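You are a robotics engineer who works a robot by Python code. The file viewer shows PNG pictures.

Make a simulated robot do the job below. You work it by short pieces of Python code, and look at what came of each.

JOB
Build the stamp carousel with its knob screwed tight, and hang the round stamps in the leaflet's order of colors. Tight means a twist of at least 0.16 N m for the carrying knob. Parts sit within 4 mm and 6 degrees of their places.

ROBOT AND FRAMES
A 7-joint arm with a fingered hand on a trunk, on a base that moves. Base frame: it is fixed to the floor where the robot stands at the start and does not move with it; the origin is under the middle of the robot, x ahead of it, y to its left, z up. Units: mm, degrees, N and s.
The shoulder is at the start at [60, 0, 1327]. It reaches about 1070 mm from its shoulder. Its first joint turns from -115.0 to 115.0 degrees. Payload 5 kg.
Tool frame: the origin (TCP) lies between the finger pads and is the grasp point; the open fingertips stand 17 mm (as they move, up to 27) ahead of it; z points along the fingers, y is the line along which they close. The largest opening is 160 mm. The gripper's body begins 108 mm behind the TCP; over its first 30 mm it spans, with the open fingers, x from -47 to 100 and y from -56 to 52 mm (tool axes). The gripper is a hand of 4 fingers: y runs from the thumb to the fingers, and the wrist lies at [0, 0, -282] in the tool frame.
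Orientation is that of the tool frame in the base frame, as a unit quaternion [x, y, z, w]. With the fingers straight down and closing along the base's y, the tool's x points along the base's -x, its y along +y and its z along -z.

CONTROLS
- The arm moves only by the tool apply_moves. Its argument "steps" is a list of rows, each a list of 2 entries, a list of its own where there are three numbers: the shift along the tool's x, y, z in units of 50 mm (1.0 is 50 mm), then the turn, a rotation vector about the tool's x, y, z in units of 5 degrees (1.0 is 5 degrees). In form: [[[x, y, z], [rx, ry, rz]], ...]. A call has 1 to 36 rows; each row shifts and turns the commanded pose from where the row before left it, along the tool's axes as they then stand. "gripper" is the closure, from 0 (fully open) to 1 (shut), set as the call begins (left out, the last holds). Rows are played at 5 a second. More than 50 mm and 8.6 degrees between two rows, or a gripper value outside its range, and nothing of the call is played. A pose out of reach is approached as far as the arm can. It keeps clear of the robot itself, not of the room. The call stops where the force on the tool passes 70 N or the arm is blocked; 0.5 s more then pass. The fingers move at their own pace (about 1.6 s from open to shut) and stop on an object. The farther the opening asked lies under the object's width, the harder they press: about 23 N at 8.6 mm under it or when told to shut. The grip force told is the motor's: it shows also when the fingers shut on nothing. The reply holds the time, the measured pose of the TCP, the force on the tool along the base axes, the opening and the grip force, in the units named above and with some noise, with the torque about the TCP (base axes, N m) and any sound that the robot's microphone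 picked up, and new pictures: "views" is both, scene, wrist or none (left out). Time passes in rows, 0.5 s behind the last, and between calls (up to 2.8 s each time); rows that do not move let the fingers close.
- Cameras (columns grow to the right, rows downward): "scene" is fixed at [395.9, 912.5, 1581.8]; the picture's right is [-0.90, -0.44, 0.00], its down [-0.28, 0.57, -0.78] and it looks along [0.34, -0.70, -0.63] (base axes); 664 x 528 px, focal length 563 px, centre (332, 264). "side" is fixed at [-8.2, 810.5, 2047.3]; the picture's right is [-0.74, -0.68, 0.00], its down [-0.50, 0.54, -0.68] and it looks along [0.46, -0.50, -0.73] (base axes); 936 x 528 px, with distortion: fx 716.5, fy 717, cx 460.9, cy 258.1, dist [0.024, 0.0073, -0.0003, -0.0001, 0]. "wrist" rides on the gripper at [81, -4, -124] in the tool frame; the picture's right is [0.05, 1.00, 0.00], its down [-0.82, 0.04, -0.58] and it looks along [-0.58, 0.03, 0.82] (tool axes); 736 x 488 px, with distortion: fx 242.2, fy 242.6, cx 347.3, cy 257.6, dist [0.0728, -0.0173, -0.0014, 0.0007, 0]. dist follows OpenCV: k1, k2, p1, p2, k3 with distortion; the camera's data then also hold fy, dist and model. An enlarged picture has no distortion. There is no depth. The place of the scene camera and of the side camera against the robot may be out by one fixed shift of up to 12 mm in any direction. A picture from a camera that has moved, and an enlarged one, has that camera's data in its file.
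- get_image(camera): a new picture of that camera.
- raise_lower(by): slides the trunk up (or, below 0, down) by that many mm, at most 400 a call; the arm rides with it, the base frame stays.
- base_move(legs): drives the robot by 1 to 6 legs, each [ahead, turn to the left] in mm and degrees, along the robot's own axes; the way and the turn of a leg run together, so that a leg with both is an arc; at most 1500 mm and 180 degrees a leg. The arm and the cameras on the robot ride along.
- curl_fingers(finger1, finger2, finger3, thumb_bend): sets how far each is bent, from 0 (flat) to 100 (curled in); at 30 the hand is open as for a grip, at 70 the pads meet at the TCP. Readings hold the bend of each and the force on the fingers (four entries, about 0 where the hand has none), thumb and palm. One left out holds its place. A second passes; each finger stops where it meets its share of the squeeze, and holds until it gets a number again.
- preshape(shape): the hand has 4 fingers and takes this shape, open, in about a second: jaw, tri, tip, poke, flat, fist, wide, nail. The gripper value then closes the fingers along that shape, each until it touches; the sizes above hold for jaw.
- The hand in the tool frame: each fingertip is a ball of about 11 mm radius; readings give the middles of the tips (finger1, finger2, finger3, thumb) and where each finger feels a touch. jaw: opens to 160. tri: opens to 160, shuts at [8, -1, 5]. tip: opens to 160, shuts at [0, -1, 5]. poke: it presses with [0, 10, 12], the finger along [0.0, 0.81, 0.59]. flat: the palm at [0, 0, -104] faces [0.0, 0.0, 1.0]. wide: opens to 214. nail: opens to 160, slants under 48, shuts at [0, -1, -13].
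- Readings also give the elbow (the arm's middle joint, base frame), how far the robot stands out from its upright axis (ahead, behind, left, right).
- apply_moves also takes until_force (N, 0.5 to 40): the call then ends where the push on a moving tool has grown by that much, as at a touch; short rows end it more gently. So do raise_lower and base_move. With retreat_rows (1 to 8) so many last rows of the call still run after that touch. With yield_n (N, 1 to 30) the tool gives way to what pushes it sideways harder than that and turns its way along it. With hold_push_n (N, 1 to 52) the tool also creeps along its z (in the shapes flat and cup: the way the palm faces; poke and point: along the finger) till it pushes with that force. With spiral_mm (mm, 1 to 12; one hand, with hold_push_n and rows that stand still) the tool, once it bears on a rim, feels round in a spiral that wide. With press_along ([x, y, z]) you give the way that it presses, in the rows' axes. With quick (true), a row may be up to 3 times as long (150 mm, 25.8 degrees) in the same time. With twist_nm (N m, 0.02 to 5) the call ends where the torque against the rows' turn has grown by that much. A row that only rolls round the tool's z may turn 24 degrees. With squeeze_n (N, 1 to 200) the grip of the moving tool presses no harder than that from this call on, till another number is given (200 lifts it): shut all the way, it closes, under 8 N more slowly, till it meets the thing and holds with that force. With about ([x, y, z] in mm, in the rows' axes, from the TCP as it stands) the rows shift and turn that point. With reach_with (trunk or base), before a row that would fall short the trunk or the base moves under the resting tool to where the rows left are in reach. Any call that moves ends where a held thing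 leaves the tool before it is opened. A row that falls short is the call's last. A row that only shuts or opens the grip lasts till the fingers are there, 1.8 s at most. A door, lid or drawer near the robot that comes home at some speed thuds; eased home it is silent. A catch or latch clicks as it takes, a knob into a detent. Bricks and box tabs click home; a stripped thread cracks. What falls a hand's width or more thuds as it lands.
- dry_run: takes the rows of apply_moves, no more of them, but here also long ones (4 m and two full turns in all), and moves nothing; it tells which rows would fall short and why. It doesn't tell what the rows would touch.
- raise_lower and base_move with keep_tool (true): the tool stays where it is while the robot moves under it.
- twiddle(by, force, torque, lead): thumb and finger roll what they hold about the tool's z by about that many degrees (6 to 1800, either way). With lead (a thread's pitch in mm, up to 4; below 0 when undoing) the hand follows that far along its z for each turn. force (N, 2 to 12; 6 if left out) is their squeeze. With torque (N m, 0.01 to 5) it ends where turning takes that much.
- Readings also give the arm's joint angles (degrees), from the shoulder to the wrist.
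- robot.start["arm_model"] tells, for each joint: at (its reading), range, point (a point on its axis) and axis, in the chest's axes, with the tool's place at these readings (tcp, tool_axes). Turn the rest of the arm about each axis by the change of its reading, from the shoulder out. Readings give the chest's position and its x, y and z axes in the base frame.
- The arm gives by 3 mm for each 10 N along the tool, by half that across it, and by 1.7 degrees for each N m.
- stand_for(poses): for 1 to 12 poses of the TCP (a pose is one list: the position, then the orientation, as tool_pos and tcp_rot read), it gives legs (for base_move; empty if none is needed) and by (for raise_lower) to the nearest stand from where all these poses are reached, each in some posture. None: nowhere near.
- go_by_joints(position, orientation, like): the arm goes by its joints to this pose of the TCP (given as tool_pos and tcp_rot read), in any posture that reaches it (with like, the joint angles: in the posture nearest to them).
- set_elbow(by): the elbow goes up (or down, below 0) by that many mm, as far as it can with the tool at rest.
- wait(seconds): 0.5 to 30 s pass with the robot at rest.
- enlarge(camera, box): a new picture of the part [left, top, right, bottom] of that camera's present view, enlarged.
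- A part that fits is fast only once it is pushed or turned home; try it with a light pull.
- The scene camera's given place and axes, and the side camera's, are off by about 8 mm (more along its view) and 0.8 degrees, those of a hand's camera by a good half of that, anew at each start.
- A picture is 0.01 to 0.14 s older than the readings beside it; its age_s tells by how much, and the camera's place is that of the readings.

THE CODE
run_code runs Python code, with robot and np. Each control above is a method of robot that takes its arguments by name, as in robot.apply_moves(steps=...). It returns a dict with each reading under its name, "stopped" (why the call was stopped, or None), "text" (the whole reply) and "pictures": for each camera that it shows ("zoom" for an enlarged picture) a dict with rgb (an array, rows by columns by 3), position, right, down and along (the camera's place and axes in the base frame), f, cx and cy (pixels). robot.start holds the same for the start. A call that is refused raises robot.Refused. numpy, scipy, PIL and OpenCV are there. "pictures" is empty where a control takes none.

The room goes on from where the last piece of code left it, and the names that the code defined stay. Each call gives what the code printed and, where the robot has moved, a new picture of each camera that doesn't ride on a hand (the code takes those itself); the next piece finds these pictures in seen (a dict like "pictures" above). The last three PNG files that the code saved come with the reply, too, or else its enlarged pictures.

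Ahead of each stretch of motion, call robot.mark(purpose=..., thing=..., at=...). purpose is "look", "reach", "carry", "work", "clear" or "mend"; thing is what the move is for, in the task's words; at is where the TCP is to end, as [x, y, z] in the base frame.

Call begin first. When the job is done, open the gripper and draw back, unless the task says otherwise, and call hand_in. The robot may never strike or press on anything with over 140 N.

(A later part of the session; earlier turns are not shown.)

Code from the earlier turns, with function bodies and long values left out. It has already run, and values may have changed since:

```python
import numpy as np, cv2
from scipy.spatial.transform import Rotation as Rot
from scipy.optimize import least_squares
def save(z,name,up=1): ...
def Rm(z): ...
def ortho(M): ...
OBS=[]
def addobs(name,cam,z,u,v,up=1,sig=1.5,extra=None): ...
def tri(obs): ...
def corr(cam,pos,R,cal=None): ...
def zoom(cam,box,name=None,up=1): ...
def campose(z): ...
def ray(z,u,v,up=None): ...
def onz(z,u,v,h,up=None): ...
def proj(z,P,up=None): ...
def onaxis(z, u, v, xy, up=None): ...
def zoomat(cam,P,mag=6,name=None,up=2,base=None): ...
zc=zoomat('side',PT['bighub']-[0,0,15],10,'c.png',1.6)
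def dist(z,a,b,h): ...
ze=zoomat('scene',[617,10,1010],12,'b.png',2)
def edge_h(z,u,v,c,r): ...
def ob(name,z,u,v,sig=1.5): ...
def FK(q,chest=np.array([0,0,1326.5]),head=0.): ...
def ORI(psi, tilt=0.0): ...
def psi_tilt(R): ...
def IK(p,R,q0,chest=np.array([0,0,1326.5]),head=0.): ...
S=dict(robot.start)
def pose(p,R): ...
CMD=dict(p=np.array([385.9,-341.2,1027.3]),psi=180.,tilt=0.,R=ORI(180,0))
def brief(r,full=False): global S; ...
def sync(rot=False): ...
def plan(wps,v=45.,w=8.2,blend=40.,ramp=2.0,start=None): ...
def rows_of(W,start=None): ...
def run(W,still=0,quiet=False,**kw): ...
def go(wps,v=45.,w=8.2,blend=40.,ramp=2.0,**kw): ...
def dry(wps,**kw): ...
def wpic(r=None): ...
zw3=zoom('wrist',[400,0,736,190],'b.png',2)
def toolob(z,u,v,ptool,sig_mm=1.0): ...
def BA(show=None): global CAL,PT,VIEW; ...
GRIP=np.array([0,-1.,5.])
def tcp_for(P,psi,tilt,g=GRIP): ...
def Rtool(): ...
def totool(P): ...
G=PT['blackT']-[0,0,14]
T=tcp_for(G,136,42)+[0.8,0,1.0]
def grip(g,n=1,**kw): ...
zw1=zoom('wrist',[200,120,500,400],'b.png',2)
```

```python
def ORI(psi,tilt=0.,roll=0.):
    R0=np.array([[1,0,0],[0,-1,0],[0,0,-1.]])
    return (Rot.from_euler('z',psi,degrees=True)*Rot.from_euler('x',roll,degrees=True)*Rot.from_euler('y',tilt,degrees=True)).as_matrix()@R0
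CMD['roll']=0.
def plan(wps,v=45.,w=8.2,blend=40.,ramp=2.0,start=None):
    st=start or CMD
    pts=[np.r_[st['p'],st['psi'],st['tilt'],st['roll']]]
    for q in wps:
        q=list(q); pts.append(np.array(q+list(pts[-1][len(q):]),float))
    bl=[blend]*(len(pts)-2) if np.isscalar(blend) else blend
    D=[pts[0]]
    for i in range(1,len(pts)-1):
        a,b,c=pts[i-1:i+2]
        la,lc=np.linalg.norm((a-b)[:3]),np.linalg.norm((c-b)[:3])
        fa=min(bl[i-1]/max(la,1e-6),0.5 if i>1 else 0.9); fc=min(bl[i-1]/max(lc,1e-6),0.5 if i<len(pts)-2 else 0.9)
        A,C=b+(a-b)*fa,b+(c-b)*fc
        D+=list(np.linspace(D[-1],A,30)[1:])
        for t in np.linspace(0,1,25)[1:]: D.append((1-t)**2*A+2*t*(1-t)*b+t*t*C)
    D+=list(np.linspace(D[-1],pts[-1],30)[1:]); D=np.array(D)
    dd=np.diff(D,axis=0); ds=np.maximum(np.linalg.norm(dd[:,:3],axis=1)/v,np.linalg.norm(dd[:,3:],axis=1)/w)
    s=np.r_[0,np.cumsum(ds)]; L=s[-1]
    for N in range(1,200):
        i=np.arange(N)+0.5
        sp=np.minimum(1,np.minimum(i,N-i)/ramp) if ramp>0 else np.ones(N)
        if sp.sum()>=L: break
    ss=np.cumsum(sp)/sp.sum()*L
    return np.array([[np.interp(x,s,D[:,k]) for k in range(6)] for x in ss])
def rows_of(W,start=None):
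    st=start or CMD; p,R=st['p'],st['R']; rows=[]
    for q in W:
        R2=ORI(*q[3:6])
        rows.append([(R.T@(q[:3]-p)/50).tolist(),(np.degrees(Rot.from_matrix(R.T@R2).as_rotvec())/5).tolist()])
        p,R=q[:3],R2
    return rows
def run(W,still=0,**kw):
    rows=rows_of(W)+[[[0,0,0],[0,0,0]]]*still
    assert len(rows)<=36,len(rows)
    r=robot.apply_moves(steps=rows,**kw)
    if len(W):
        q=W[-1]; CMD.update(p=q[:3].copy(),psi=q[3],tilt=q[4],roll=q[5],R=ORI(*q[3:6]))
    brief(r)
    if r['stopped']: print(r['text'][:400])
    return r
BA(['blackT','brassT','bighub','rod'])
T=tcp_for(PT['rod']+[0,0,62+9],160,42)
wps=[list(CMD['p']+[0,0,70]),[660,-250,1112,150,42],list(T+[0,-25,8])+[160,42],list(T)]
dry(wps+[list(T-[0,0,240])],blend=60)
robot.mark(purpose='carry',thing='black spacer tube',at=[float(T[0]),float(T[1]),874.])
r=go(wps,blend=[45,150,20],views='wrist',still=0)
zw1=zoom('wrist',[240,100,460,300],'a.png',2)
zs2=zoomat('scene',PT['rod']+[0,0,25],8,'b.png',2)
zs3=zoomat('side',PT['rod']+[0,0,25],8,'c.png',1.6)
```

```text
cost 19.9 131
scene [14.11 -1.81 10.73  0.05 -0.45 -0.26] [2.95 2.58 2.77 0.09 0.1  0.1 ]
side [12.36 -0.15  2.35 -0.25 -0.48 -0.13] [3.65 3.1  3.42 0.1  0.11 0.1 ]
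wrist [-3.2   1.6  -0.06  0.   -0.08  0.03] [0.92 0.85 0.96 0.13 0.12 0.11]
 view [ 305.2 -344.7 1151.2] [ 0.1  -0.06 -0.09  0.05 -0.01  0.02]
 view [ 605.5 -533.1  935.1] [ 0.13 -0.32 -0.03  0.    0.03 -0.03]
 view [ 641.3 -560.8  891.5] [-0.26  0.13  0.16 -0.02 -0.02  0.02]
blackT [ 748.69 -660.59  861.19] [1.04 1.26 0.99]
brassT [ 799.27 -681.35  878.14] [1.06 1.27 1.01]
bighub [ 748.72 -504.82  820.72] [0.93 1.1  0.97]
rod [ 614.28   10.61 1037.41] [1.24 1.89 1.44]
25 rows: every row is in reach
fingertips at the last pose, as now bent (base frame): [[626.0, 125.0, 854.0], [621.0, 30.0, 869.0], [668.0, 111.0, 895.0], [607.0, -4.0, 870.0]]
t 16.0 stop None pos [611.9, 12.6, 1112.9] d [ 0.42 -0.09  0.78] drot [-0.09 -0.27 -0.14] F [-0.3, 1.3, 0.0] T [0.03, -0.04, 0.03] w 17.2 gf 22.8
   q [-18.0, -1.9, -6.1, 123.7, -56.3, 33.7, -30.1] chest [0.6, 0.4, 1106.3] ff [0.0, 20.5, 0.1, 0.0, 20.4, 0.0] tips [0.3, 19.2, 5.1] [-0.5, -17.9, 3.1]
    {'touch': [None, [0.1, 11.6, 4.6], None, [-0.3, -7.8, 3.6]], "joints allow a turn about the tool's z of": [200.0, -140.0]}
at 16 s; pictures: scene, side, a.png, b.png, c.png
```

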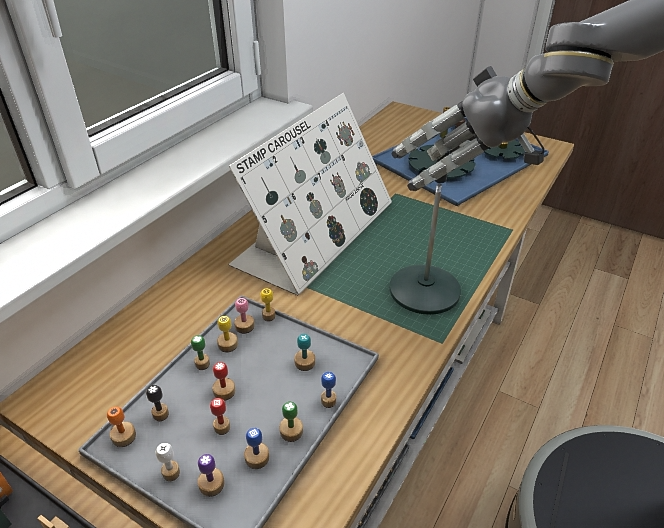

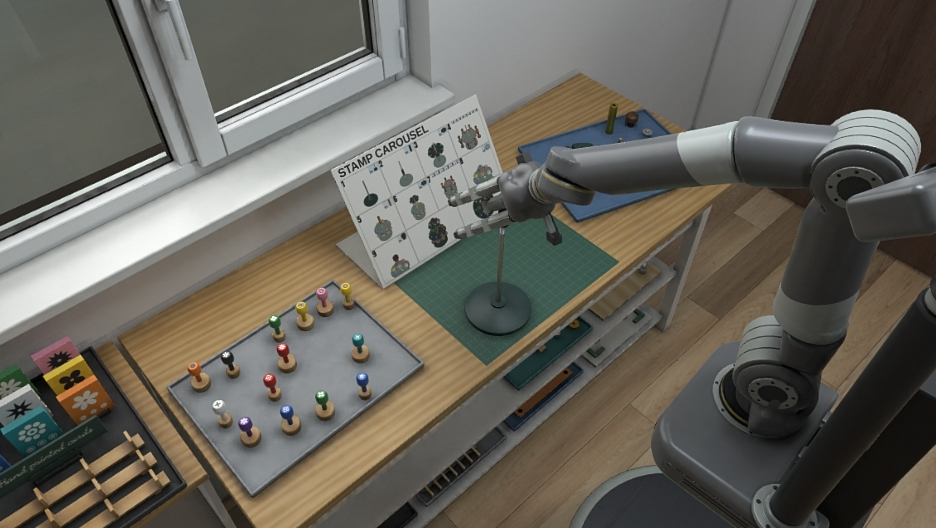

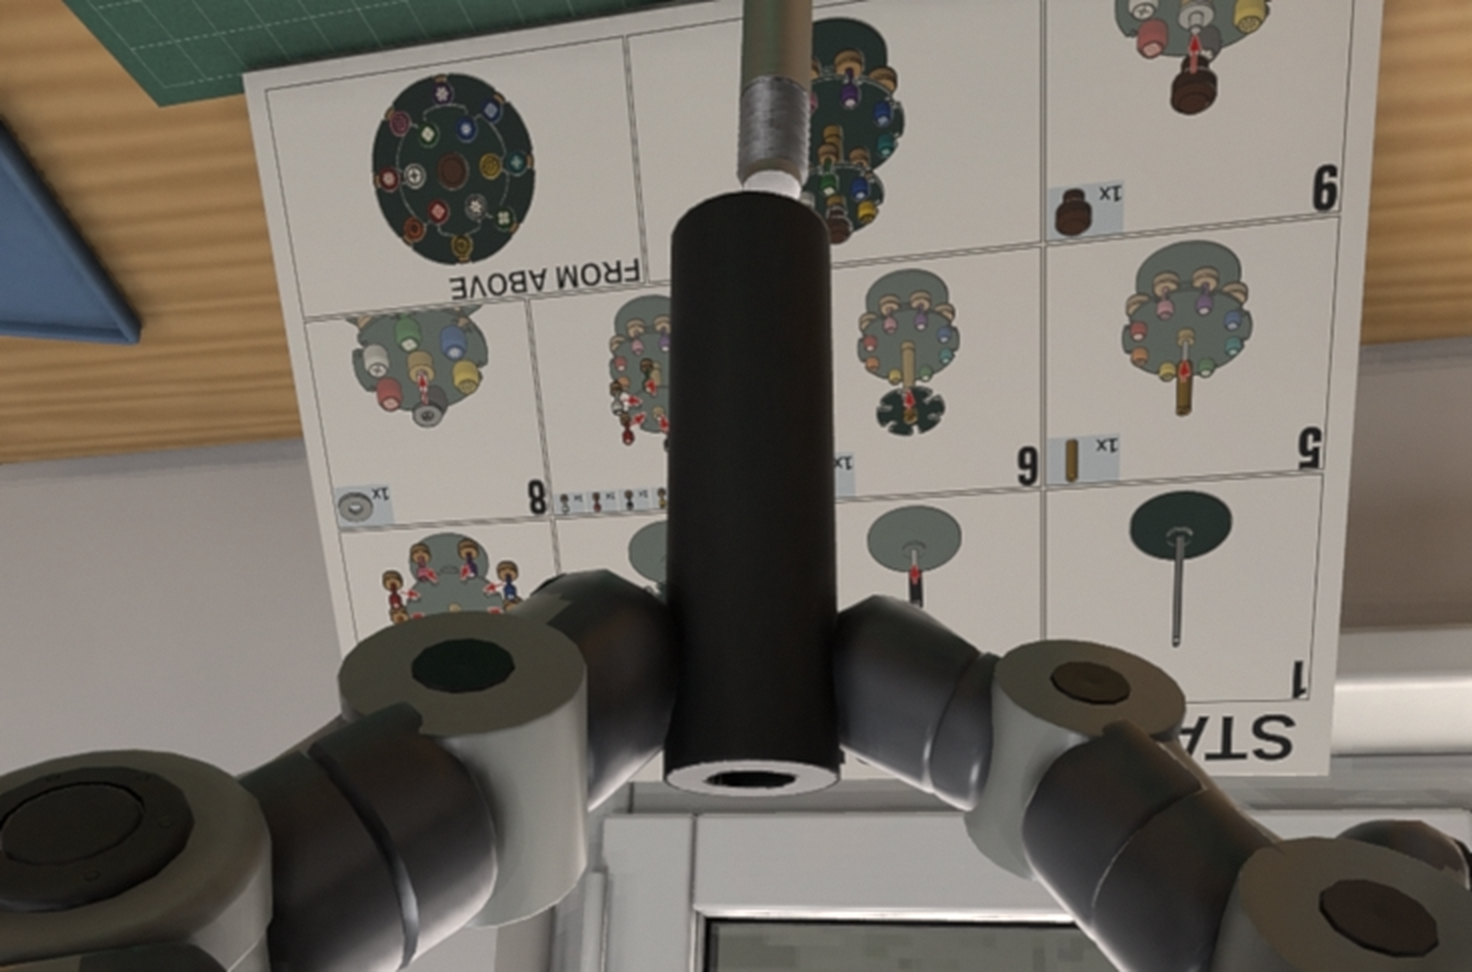

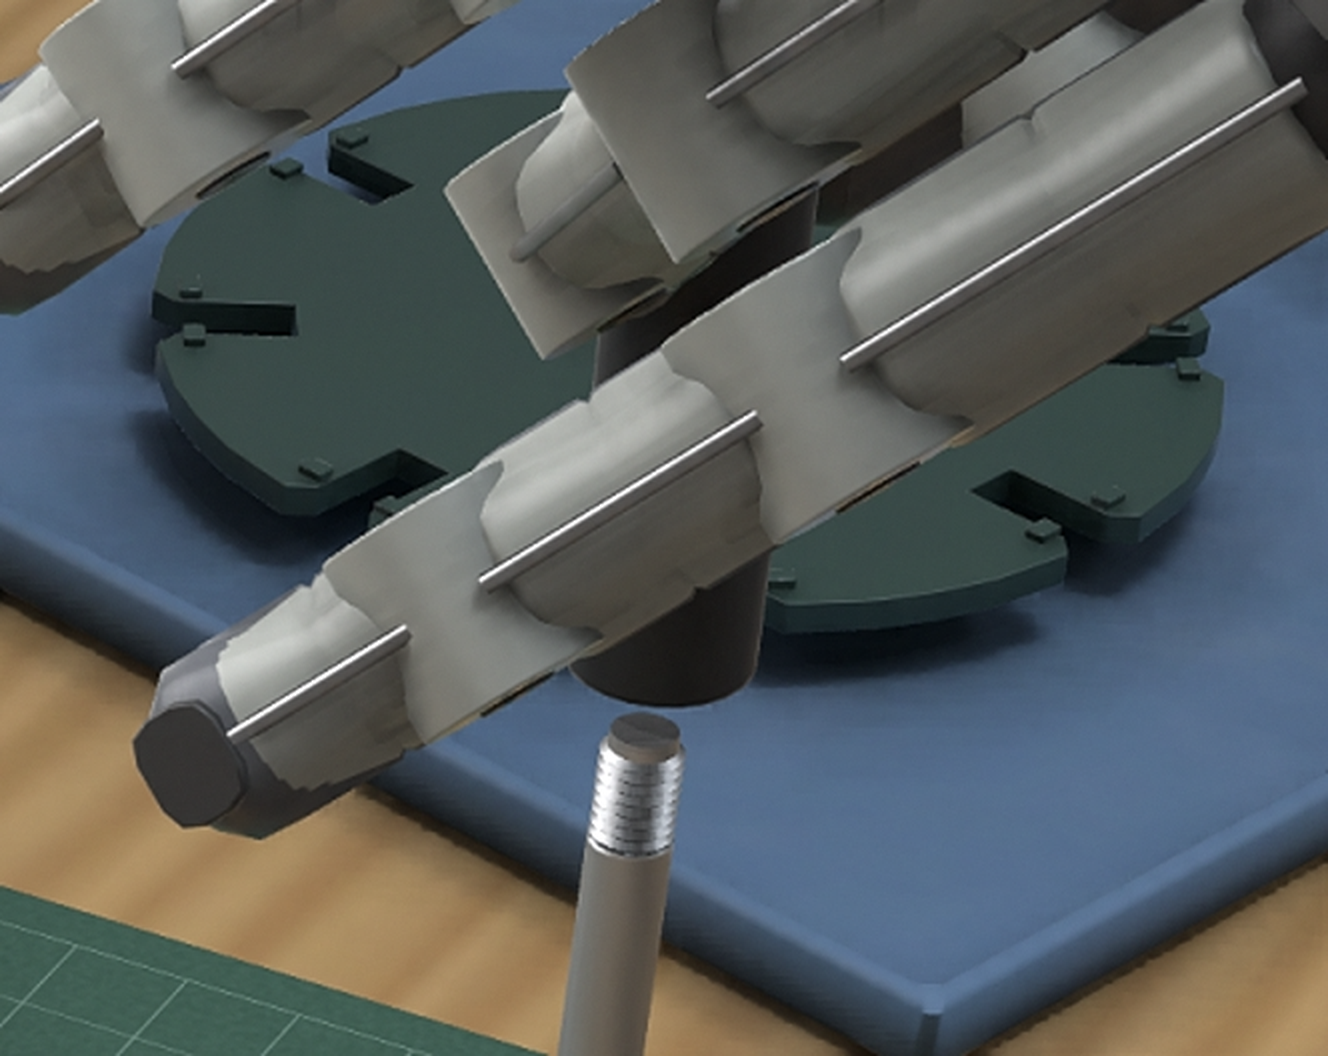

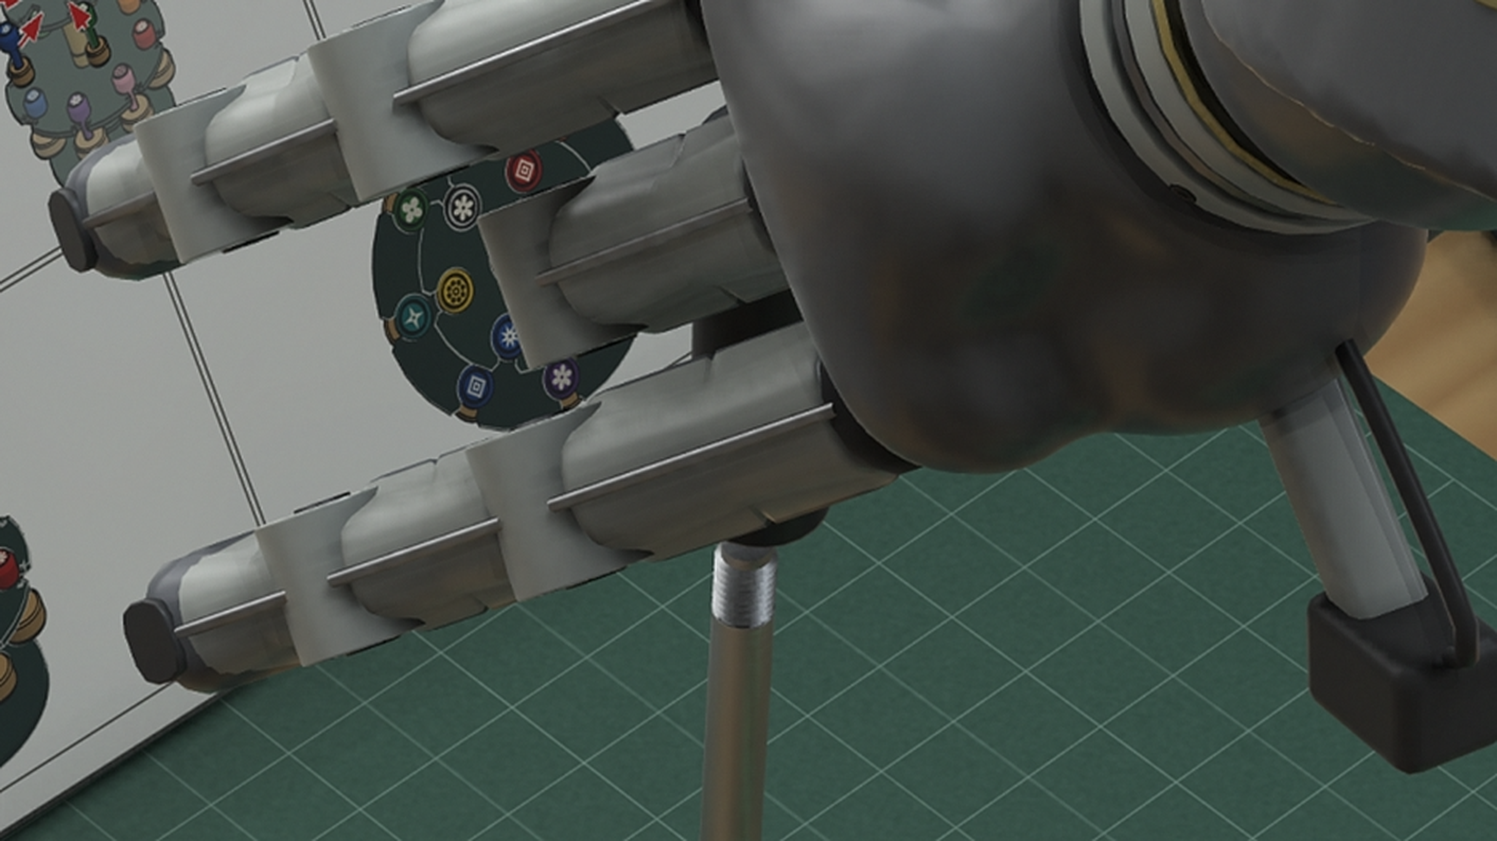

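```python
def fitcyl(picks,P0,a0=(0,0,1),free_axis=True,verbose=True,prior=20.):
    # picks: (z,u,v,kind,r,s): kind side/rim/ctr ; s = place along the axis from P
    rays=[ray(z,u,v) for z,u,v,*_ in picks]
    th=np.linspace(0,2*np.pi,721)
    def unpack(x):
        a=np.array([x[3],x[4],1.]) if free_axis else np.array(a0,float); return x[:3],a/np.linalg.norm(a)
    def res(x):
        P,a=unpack(x); out=[]
        for (p,d),(z,u,v,k,r,s) in zip(rays,picks):
            if k=='side':
                n=np.cross(d,a);n/=np.linalg.norm(n); out.append(abs((p-P)@n)-r)
            elif k=='rim':
                C=P+a*s; t=((C-p)@a)/(d@a); q=p+t*d-C; rho=np.linalg.norm(q); e=q/rho
                tang=np.cross(a,e); n=np.cross(d,tang); n/=np.linalg.norm(n); out.append((rho-r)*abs(e@n))
            else:
                q=P+a*s-p; e1=np.cross(d,[0,0,1]);e1/=np.linalg.norm(e1); out+=[q@e1,q@np.cross(d,e1)]
        return np.r_[out,(x[:3]-P0)/prior*0.15,x[3:]*0.15/0.1]
    s=least_squares(res,np.r_[P0,a0[0],a0[1]])
    P,a=unpack(s.x); sdv=0.15*np.sqrt(np.diag(np.linalg.inv(s.jac.T@s.jac)))
    if verbose: print('P',P,'lean deg',np.degrees(a[:2]),'sd',sdv[:3],np.degrees(sdv[3:]),'res',s.fun[:-5])
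    return P,a
ob('matFR',zw1,161,107,2)
zw2=zoom('wrist',[325,95,385,155],'a.png',1.5)
zw3=zoom('wrist',[300,0,420,120],'b.png',1.5)
```

```text
at 16 s; pictures: a.png, b.png
```

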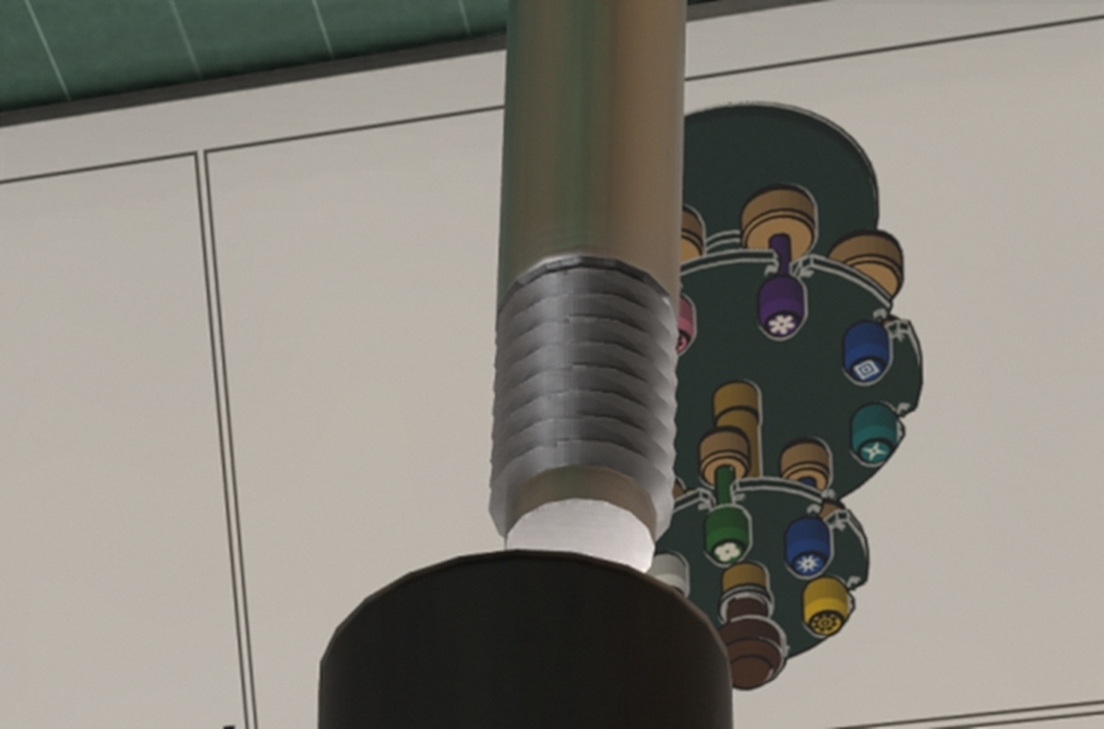

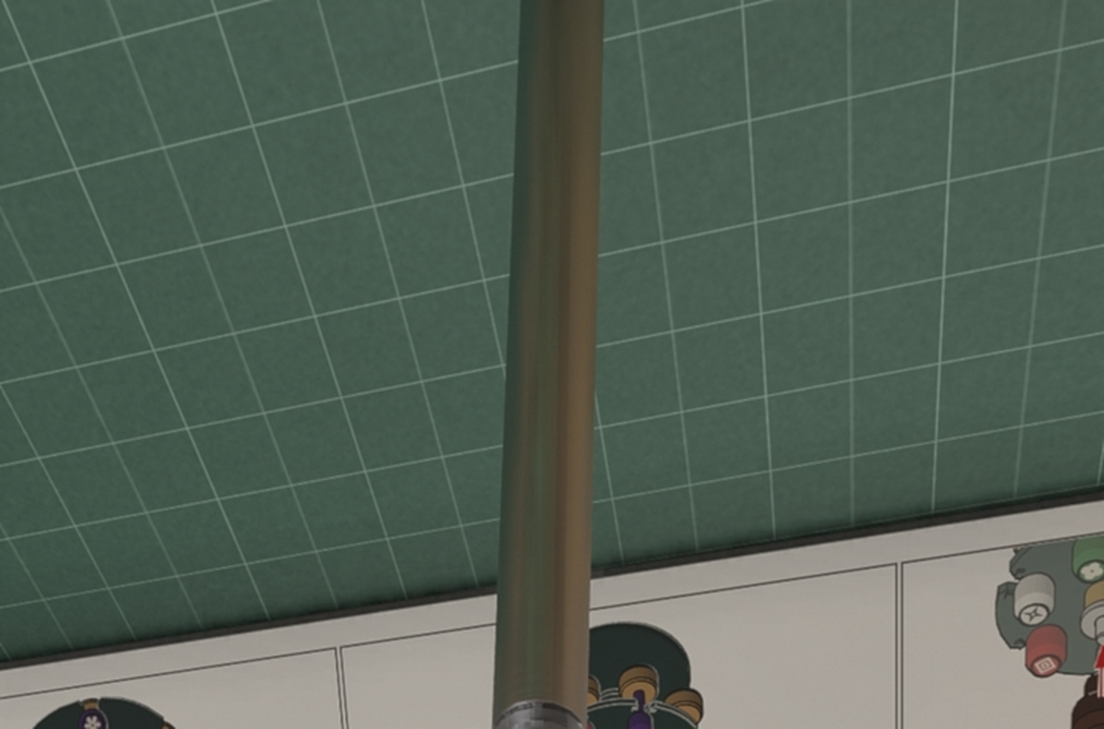

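```python
ob('rod',zw2,579.5,549,3); ob('rod',zs2,645,731,1.5); ob('rod',ze,708,278,2)
BA(['rod','blackT','bighub','matFR'])
rodP,_=fitcyl([(zw2,504,547,'side',4,0),(zw2,655,552,'side',4,0),(zw2,580,498,'rim',4,0),(zw2,508,10,'side',5,0),(zw2,686,10,'side',5,0),(zw2,499,280,'side',5,0),(zw2,679,280,'side',5,0),
   (zs2,645,731,'ctr',0,0),(zs2,586,860,'side',5,0),(zs2,670,860,'side',5,0),(zs3,712,630,'side',5,0),(zs3,773,630,'side',5,0)],PT['rod'],free_axis=False)
_=fitcyl([(zw3,520,5,'side',5,0),(zw3,604,5,'side',5,0),(zw3,494,690,'side',5,0),(zw3,588,690,'side',5,0),(zs2,645,731,'ctr',0,0),(zs2,561,1045,'side',5,0),(zs2,644,1045,'side',5,0)],PT['rod'])
L=74.8
tubeP,tubeA=fitcyl([(zw1,751,777,'ctr',0,L),(zw1,666,600,'side',11,0),(zw1,836,600,'side',11,0),(zw2,319,700,'side',11,0),(zw2,732,700,'side',11,0),(zw2,525,549,'rim',11,0),
  (zs2,660,706,'rim',11,0),(zs2,600,693,'rim',11,0),(zs2,720,696,'rim',11,0),(zs2,752,675,'rim',11,0),(zs2,769,560,'side',11,0),(zs2,817,200,'side',11,0),(zs2,596,360,'side',11,0),
  (zs3,770,546,'rim',11,0),(zs3,815,528,'rim',11,0),(zs3,694,340,'side',11,0)],PT['rod']+[0,0,10])
print('offset',tubeP-rodP,'tube bottom in tool',totool(tubeP),'axis in tool',tubeA@Rtool())
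```

```text
cost 21.4 135
scene [12.36 -1.26  9.62  0.06 -0.4  -0.26] [2.57 1.57 2.5  0.06 0.09 0.09]
side [ 9.67  0.1   0.95 -0.25 -0.41 -0.12] [2.56 2.1  3.17 0.08 0.08 0.09]
wrist [-3.22  1.88 -0.31  0.06 -0.09  0.04] [0.89 0.82 0.88 0.11 0.11 0.1 ]
 view [ 305.2 -344.7 1151.2] [ 0.21 -0.02 -0.1   0.01  0.02  0.03]
 view [ 476.3   57.7 1149.4] [-0.16 -0.07 -0.05  0.06 -0.04  0.01]
 view [ 605.5 -533.1  935.1] [ 0.16 -0.26  0.01 -0.01  0.04 -0.04]
 view [ 641.3 -560.8  891.5] [-0.25  0.14  0.18 -0.03 -0.01  0.01]
rod [ 614.58   11.89 1037.94] [1.18 1.13 1.04]
blackT [ 748.67 -660.59  861.33] [1.01 1.25 0.98]
bighub [ 748.78 -504.63  820.82] [0.9  1.07 0.93]
matFR [ 813.45 -319.67  779.08] [1.11 1.4  0.92]
P [ 614.33   12.29 1038.34] lean deg [0. 0.] sd [0.09 0.08 0.14] [5.73 5.73] res [ 0.03  0.02 -0.21 -0.13  0.03 -0.18 -0.03  0.17 -0.19 -0.16 -0.33 -0.55  0.11]
P [ 614.49   12.34 1038.13] lean deg [ 0.14 -0.11] sd [0.17 0.16 0.2 ] [0.27 0.13] res [-0.07 -0.07 -0.06 -0.06 -0.    0.   -0.23 -0.22]
P [ 614.91    9.15 1046.38] lean deg [0.05 1.88] sd [0.11 0.11 0.09] [0.19 0.15] res [ 0.06 -0.12 -0.26 -0.07 -0.19  0.11  0.23 -0.08  0.05 -0.34 -0.07 -0.14 -0.23 -0.01 -0.09  0.16 -0.75]
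offset [ 0.58 -3.13  8.04] tube bottom in tool [41.78 -2.2  51.92] axis in tool [-0.66  0.03 -0.75]
at 16 s; pictures: none, as the robot has not moved
```

```python
R0m=np.array([[1,0,0],[0,-1,0],[0,0,-1.]])
def angles(R):
    a,b,c=Rot.from_matrix(R@R0m.T).as_euler('ZXY',degrees=True)
    return [CMD['psi']+(a-CMD['psi']+180)%360-180,c,b]
def aligned(P,a,Q,b=(0,0,1.)):
    ax=np.cross(a,b); dR=Rot.from_rotvec(ax).as_matrix()
    return list(np.array(Q)+dR@(CMD['p']-P))+angles(dR@CMD['R'])
def sync(rot=False):
    CMD['p']=np.array(S['tool_pos'],float)
    if rot:
        CMD['R']=Rtool(); CMD['psi'],CMD['tilt'],CMD['roll']=angles(CMD['R'])
tgt=aligned(tubeP,tubeA,rodP+[0,0,2.5]); print(np.array(tgt))
r=go([tgt],v=6,w=1.5,ramp=1,views='wrist')
zw2=zoom('wrist',[325,95,385,155],'a.png',1.5)
zs2=zoomat('scene',PT['rod']+[0,0,15],12,'b.png',1.5)
```

```text
[ 610.84   13.67 1106.66  159.99   41.4    -1.78]
t 17.0 stop None pos [609.6, 14.9, 1107.5] d [-1.24  1.23  0.84] drot [0.01 0.21 0.11] F [0.3, 0.1, -0.4] T [0.0, 0.04, -0.01] w 17.2 gf 23.1
   q [-17.7, -2.0, -6.8, 124.2, -52.4, 31.5, -32.0] chest [0.6, 0.3, 1106.3] ff [0.0, 20.5, 0.1, 0.1, 20.5, 0.1] tips [0.3, 19.2, 5.1] [-0.5, -17.9, 3.1]
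    {'touch': [None, [-0.8, 12.0, 5.6], None, [1.0, -7.7, 3.8]], "joints allow a turn about the tool's z of": [200.0, -140.0]}
at 17 s; pictures: scene, side, a.png, b.png
```

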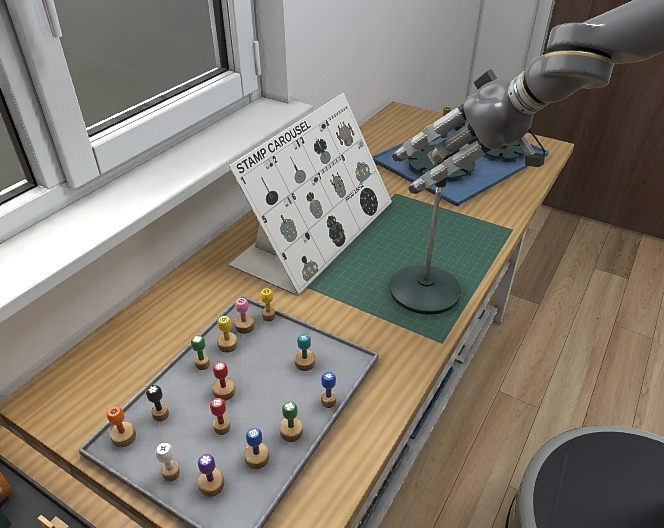

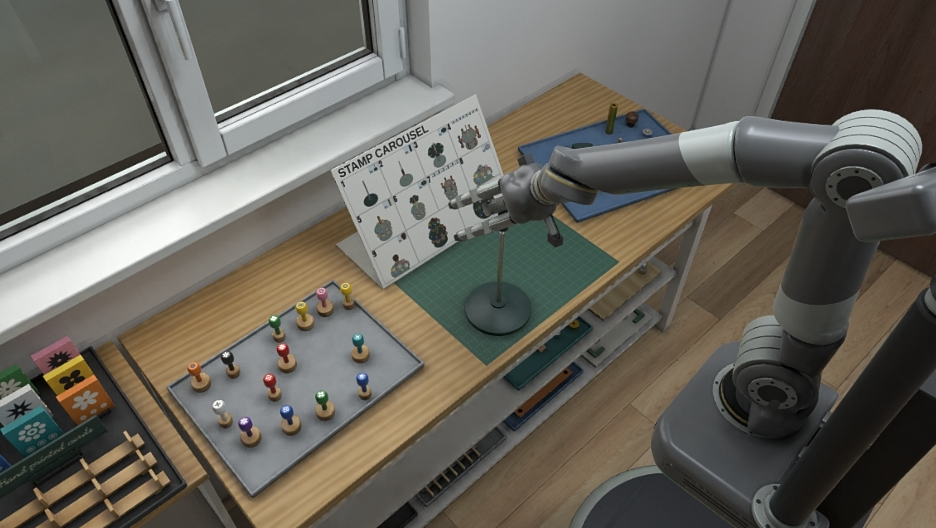

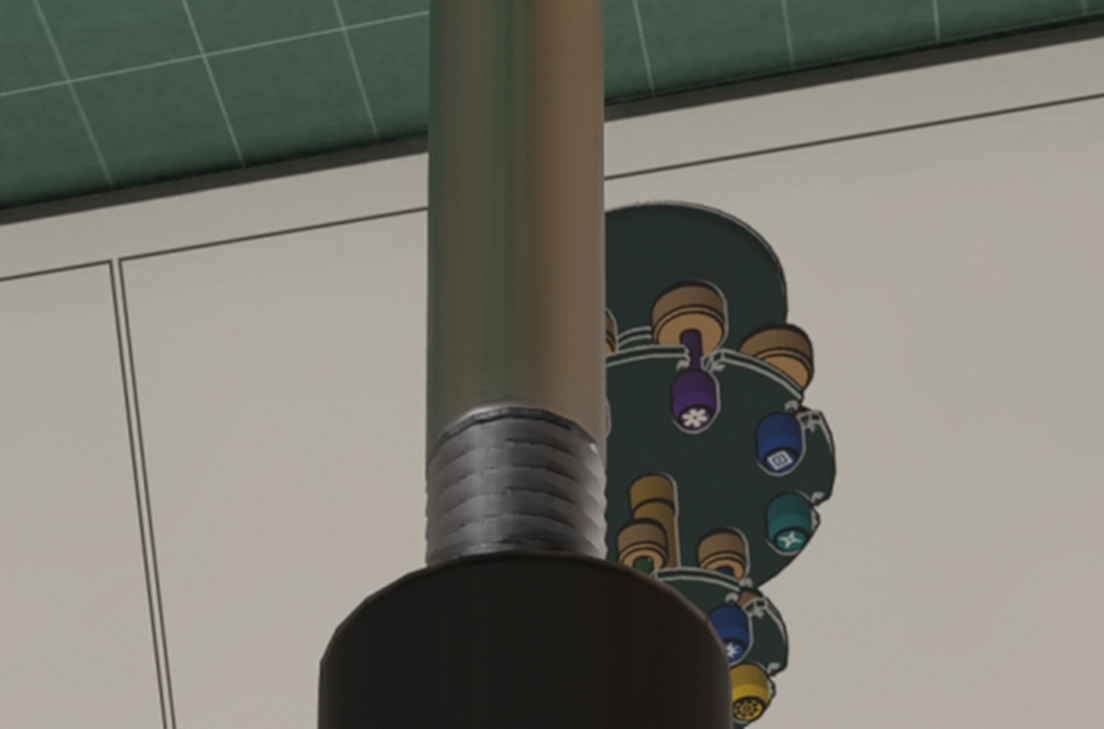

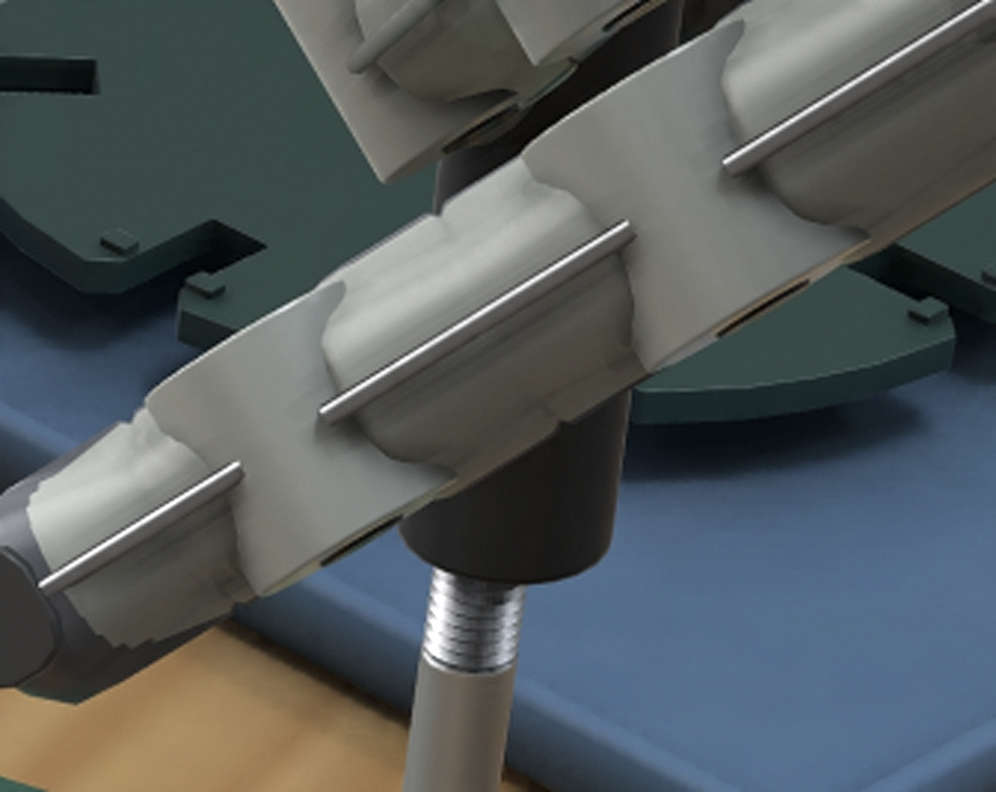

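```python
rodP2,_=fitcyl([(zw2,429,10,'side',5,0),(zw2,604,10,'side',5,0),(zw2,427,440,'side',5,0),(zw2,606,440,'side',5,0),(zw2,516,405,'rim',5,-14.3),
   (zs2,419,670,'side',5,0),(zs2,514,670,'side',5,0),(ze,708,278,'ctr',0,0)],PT['rod'],free_axis=False)
tubeP,_=fitcyl([(zw2,319,700,'side',11,0),(zw2,732,700,'side',11,0),(zw2,525,552,'rim',11,0),
  (zs2,510,584,'rim',11,0),(zs2,430,563,'rim',11,0),(zs2,580,572,'rim',11,0),(zs2,400,520,'side',11,0),(zs2,614,520,'side',11,0),(zs2,631,400,'side',11,0),(zs2,436,190,'side',11,0),(zs2,681,20,'side',11,0)],PT['rod']+[0,0,3],free_axis=False)
off=tubeP-rodP2; print('offset',off)
want=np.array(S['tool_pos'])-[off[0],off[1],0]
r=go([list(CMD['p']-[off[0],off[1],0.8])],v=6,ramp=1,views='wrist')
print('want',want,'err',np.array(S['tool_pos'])-want)
zw2=zoom('wrist',[325,95,385,155],'a.png',1.5)
zs2=zoomat('scene',PT['rod']+[0,0,15],12,'b.png',1.5)
```

```text
P [ 613.79   14.49 1038.62] lean deg [0. 0.] sd [0.1  0.09 0.15] [5.73 5.73] res [-0.04  0.09 -0.06 -0.05  1.06  0.01 -0.36  0.15  0.93]
P [ 611.98   15.33 1040.44] lean deg [0. 0.] sd [0.08 0.12 0.12] [5.73 5.73] res [-0.15  0.11  1.51 -0.47 -0.48 -0.52 -0.5  -0.05 -0.11  0.22 -0.67]
offset [-1.81  0.84  1.83]
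t 17.5 stop None pos [610.8, 12.6, 1106.2] d [-1.85 -0.22  0.34] drot [-0.01  0.32  0.21] F [0.0, -0.7, -0.2] T [0.0, -0.04, 0.01] w 17.2 gf 22.8
   q [-17.5, -1.7, -6.9, 124.0, -52.0, 31.3, -32.5] chest [0.8, 0.2, 1106.3] ff [0.1, 20.4, 0.0, 0.1, 20.6, 0.0] tips [0.3, 19.2, 5.1] [-0.5, -17.9, 3.1]
    {'touch': [None, [1.1, 11.5, 5.1], None, [0.6, -7.7, 4.0]], "joints allow a turn about the tool's z of": [200.0, -140.0]}
want [ 611.41   14.06 1107.5 ] err [-0.61 -1.46 -1.3 ]
at 18 s; pictures: scene, side, a.png, b.png
```

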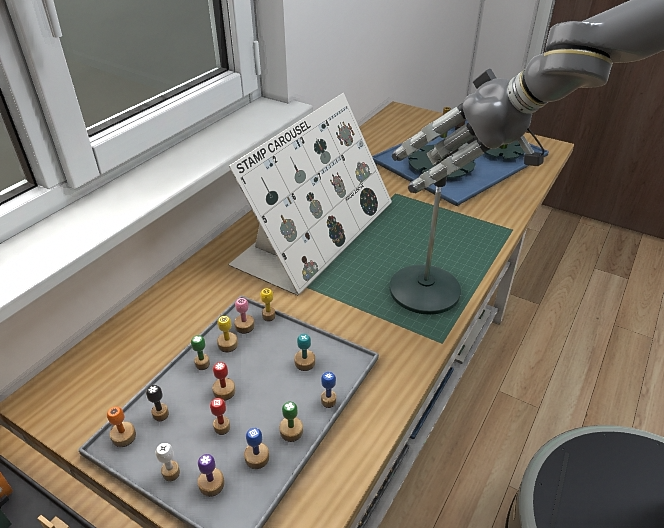

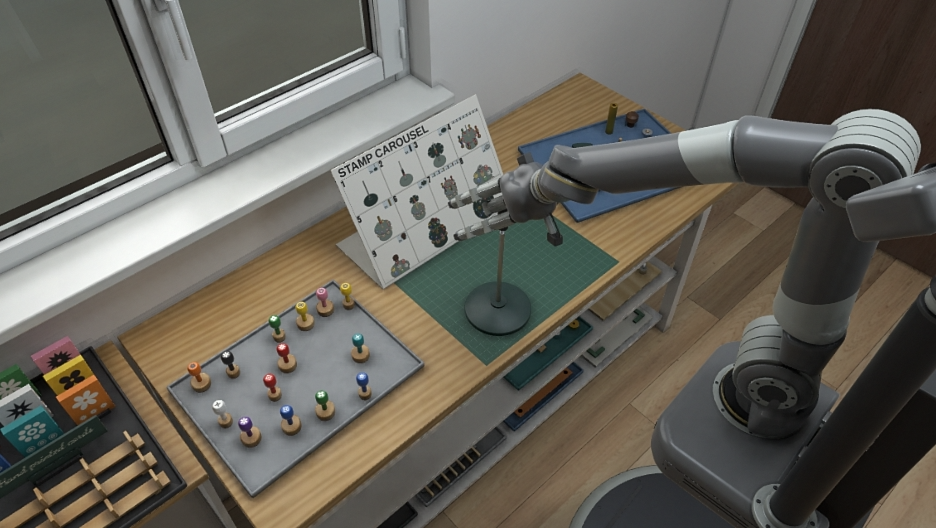

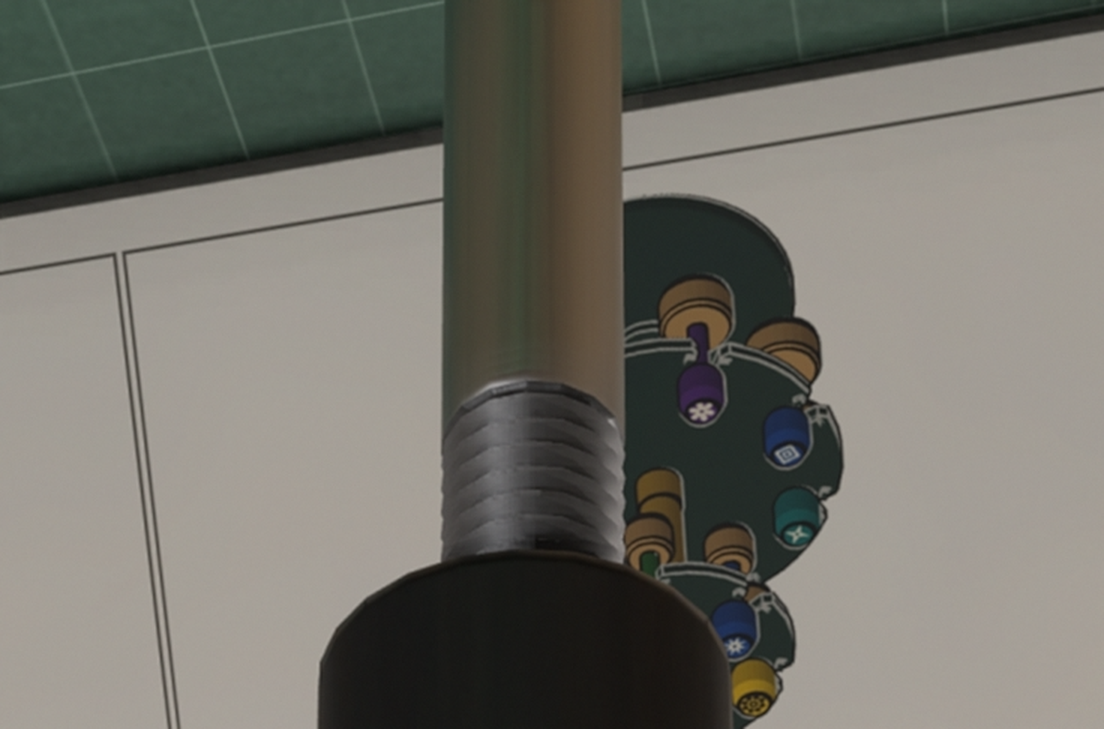

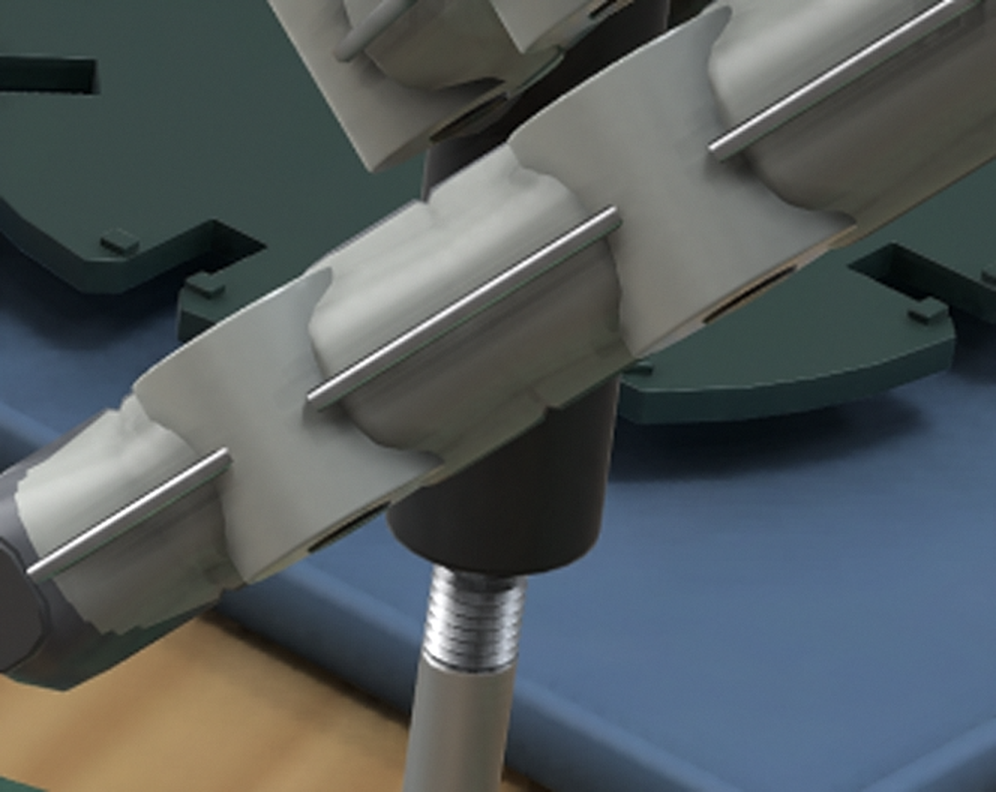

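```python
p=CMD['p']+[0.6,0.2,0]
r=go([list(p-[0,0,1]),list(p-[0,0,30])],v=4,ramp=1,blend=0.5,until_force=3,views='wrist')
zw2=zoom('wrist',[240,100,460,300],'a.png',1.5)
```

```text
t 19.7 stop None pos [613.6, 14.1, 1076.6] d [0.35 1.08 0.74] drot [0.03 0.31 0.1 ] F [0.0, -0.1, 0.1] T [-0.02, 0.0, -0.02] w 17.2 gf 23.5
   q [-17.3, 0.9, -6.8, 126.2, -58.1, 27.2, -23.3] chest [0.6, 0.3, 1106.3] ff [0.1, 20.4, 0.0, 0.0, 20.7, 0.0] tips [0.3, 19.2, 5.1] [-0.5, -17.9, 3.1]
    {'touch': [None, [-0.2, 12.2, 4.9], None, [0.0, -7.9, 5.0]], "joints allow a turn about the tool's z of": [190.0, -150.0]}
at 20 s; pictures: scene, side, a.png
```

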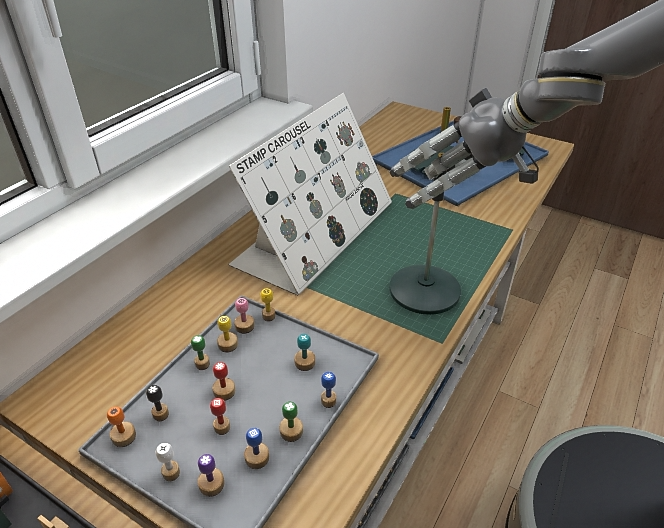

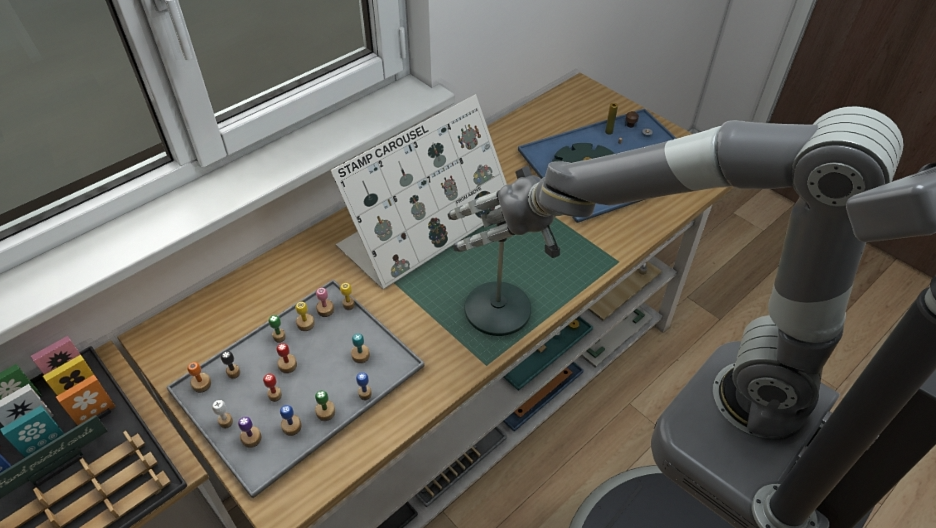

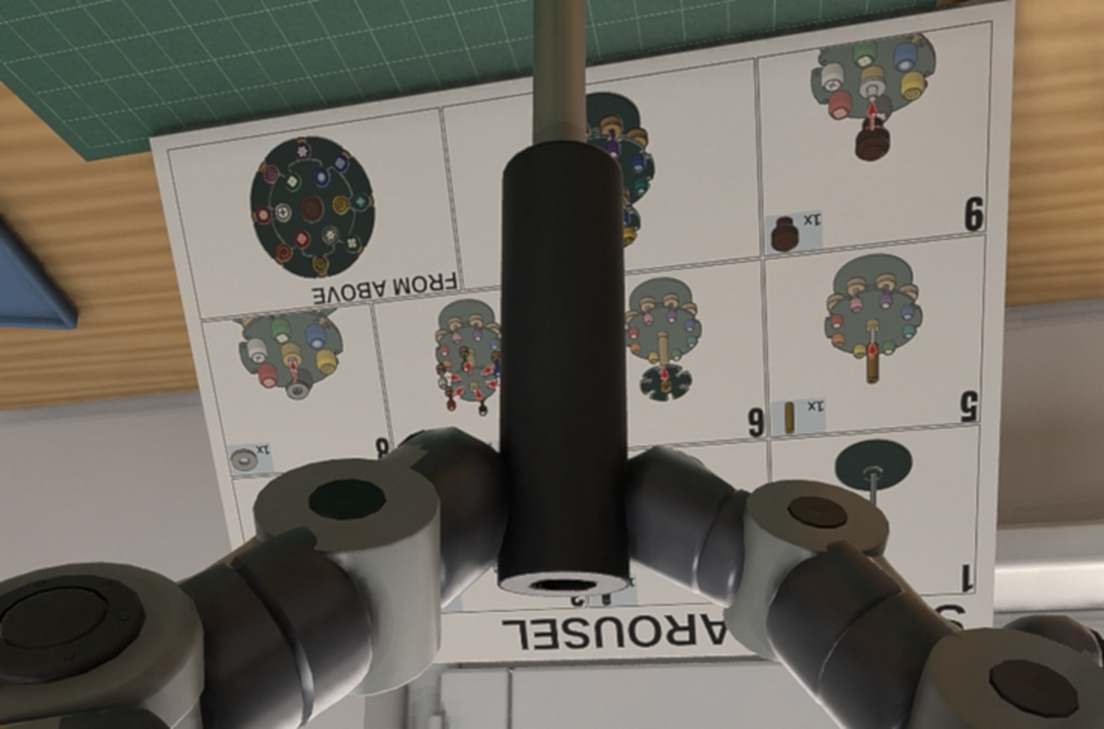

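```python
p=CMD['p']+[-0.3,-0.3,0]
W=np.r_[plan([list(p-[0,0,190])],v=20,ramp=0)]
W=np.r_[W,[np.r_[p-[0,0,190+3*i],W[-1][3:]] for i in range(1,7)]]
r=run(W,until_force=4,views='wrist')
zw2=zoom('wrist',[240,60,460,400],'a.png',1.5)
zs2=zoomat('scene',[614,12,850],4,'b.png',1.5)
```

```text
t 28.9 stop stopped in row 16: the force on the tool changed by as much as was asked; the commanded pose now lies on the row's line, as far along as the tool got pos [611.3, 13.5, 876.5] d [-1.65  0.78  8.64] drot [-0.07 -0.04  0.2 ] F [-0.8, 0.1, 1.9] T [0.01, 0.03, 0.02] w 17.2 gf 22.9
   q [-12.8, 25.4, -2.4, 133.2, -138.0, 27.2, 62.2] chest [0.6, 0.3, 1106.3] ff [0.0, 21.6, 0.0, 0.0, 21.7, 0.1] tips [0.3, 19.2, 5.1] [-0.5, -17.9, 3.1]
    {'touch': [None, [0.0, 12.1, 4.9], None, [-0.7, -8.6, 3.8]], "joints allow a turn about the tool's z of": [190.0, -270.0], 'stopped in row 16': "the force on the tool changed by as much as was asked; the commanded pose now lies on the row's line, as far along as the tool got"}
time_s: 28.9
tool_pos: [611.3, 13.5, 876.5]
tcp_rot: [0.166, 0.92, -0.047, 0.351]
ft_force: [-0.8, 0.1, 1.9]
torque: [0.01, 0.03, 0.02]
gripper_width: 17.2
gripper_force: 22.9
shape: tip
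bend: [15.0, 66.0, 27.0, 67.0]
finger forces: [0.0, 21.6, 0.0, 0.0, 21.7, 0.1]
fingertips: [[29.4, 108.3, -0.8], [0.3, 19.2, 5.1], [-31.0, 94.7, 5.2], [-0.5, -17.9, 3.1]]
touch: [-, [0.0, 12.1, 4.9], -, [-0.7, -8.
at 29 s; pictures: scene, side, a.png, b.png
```

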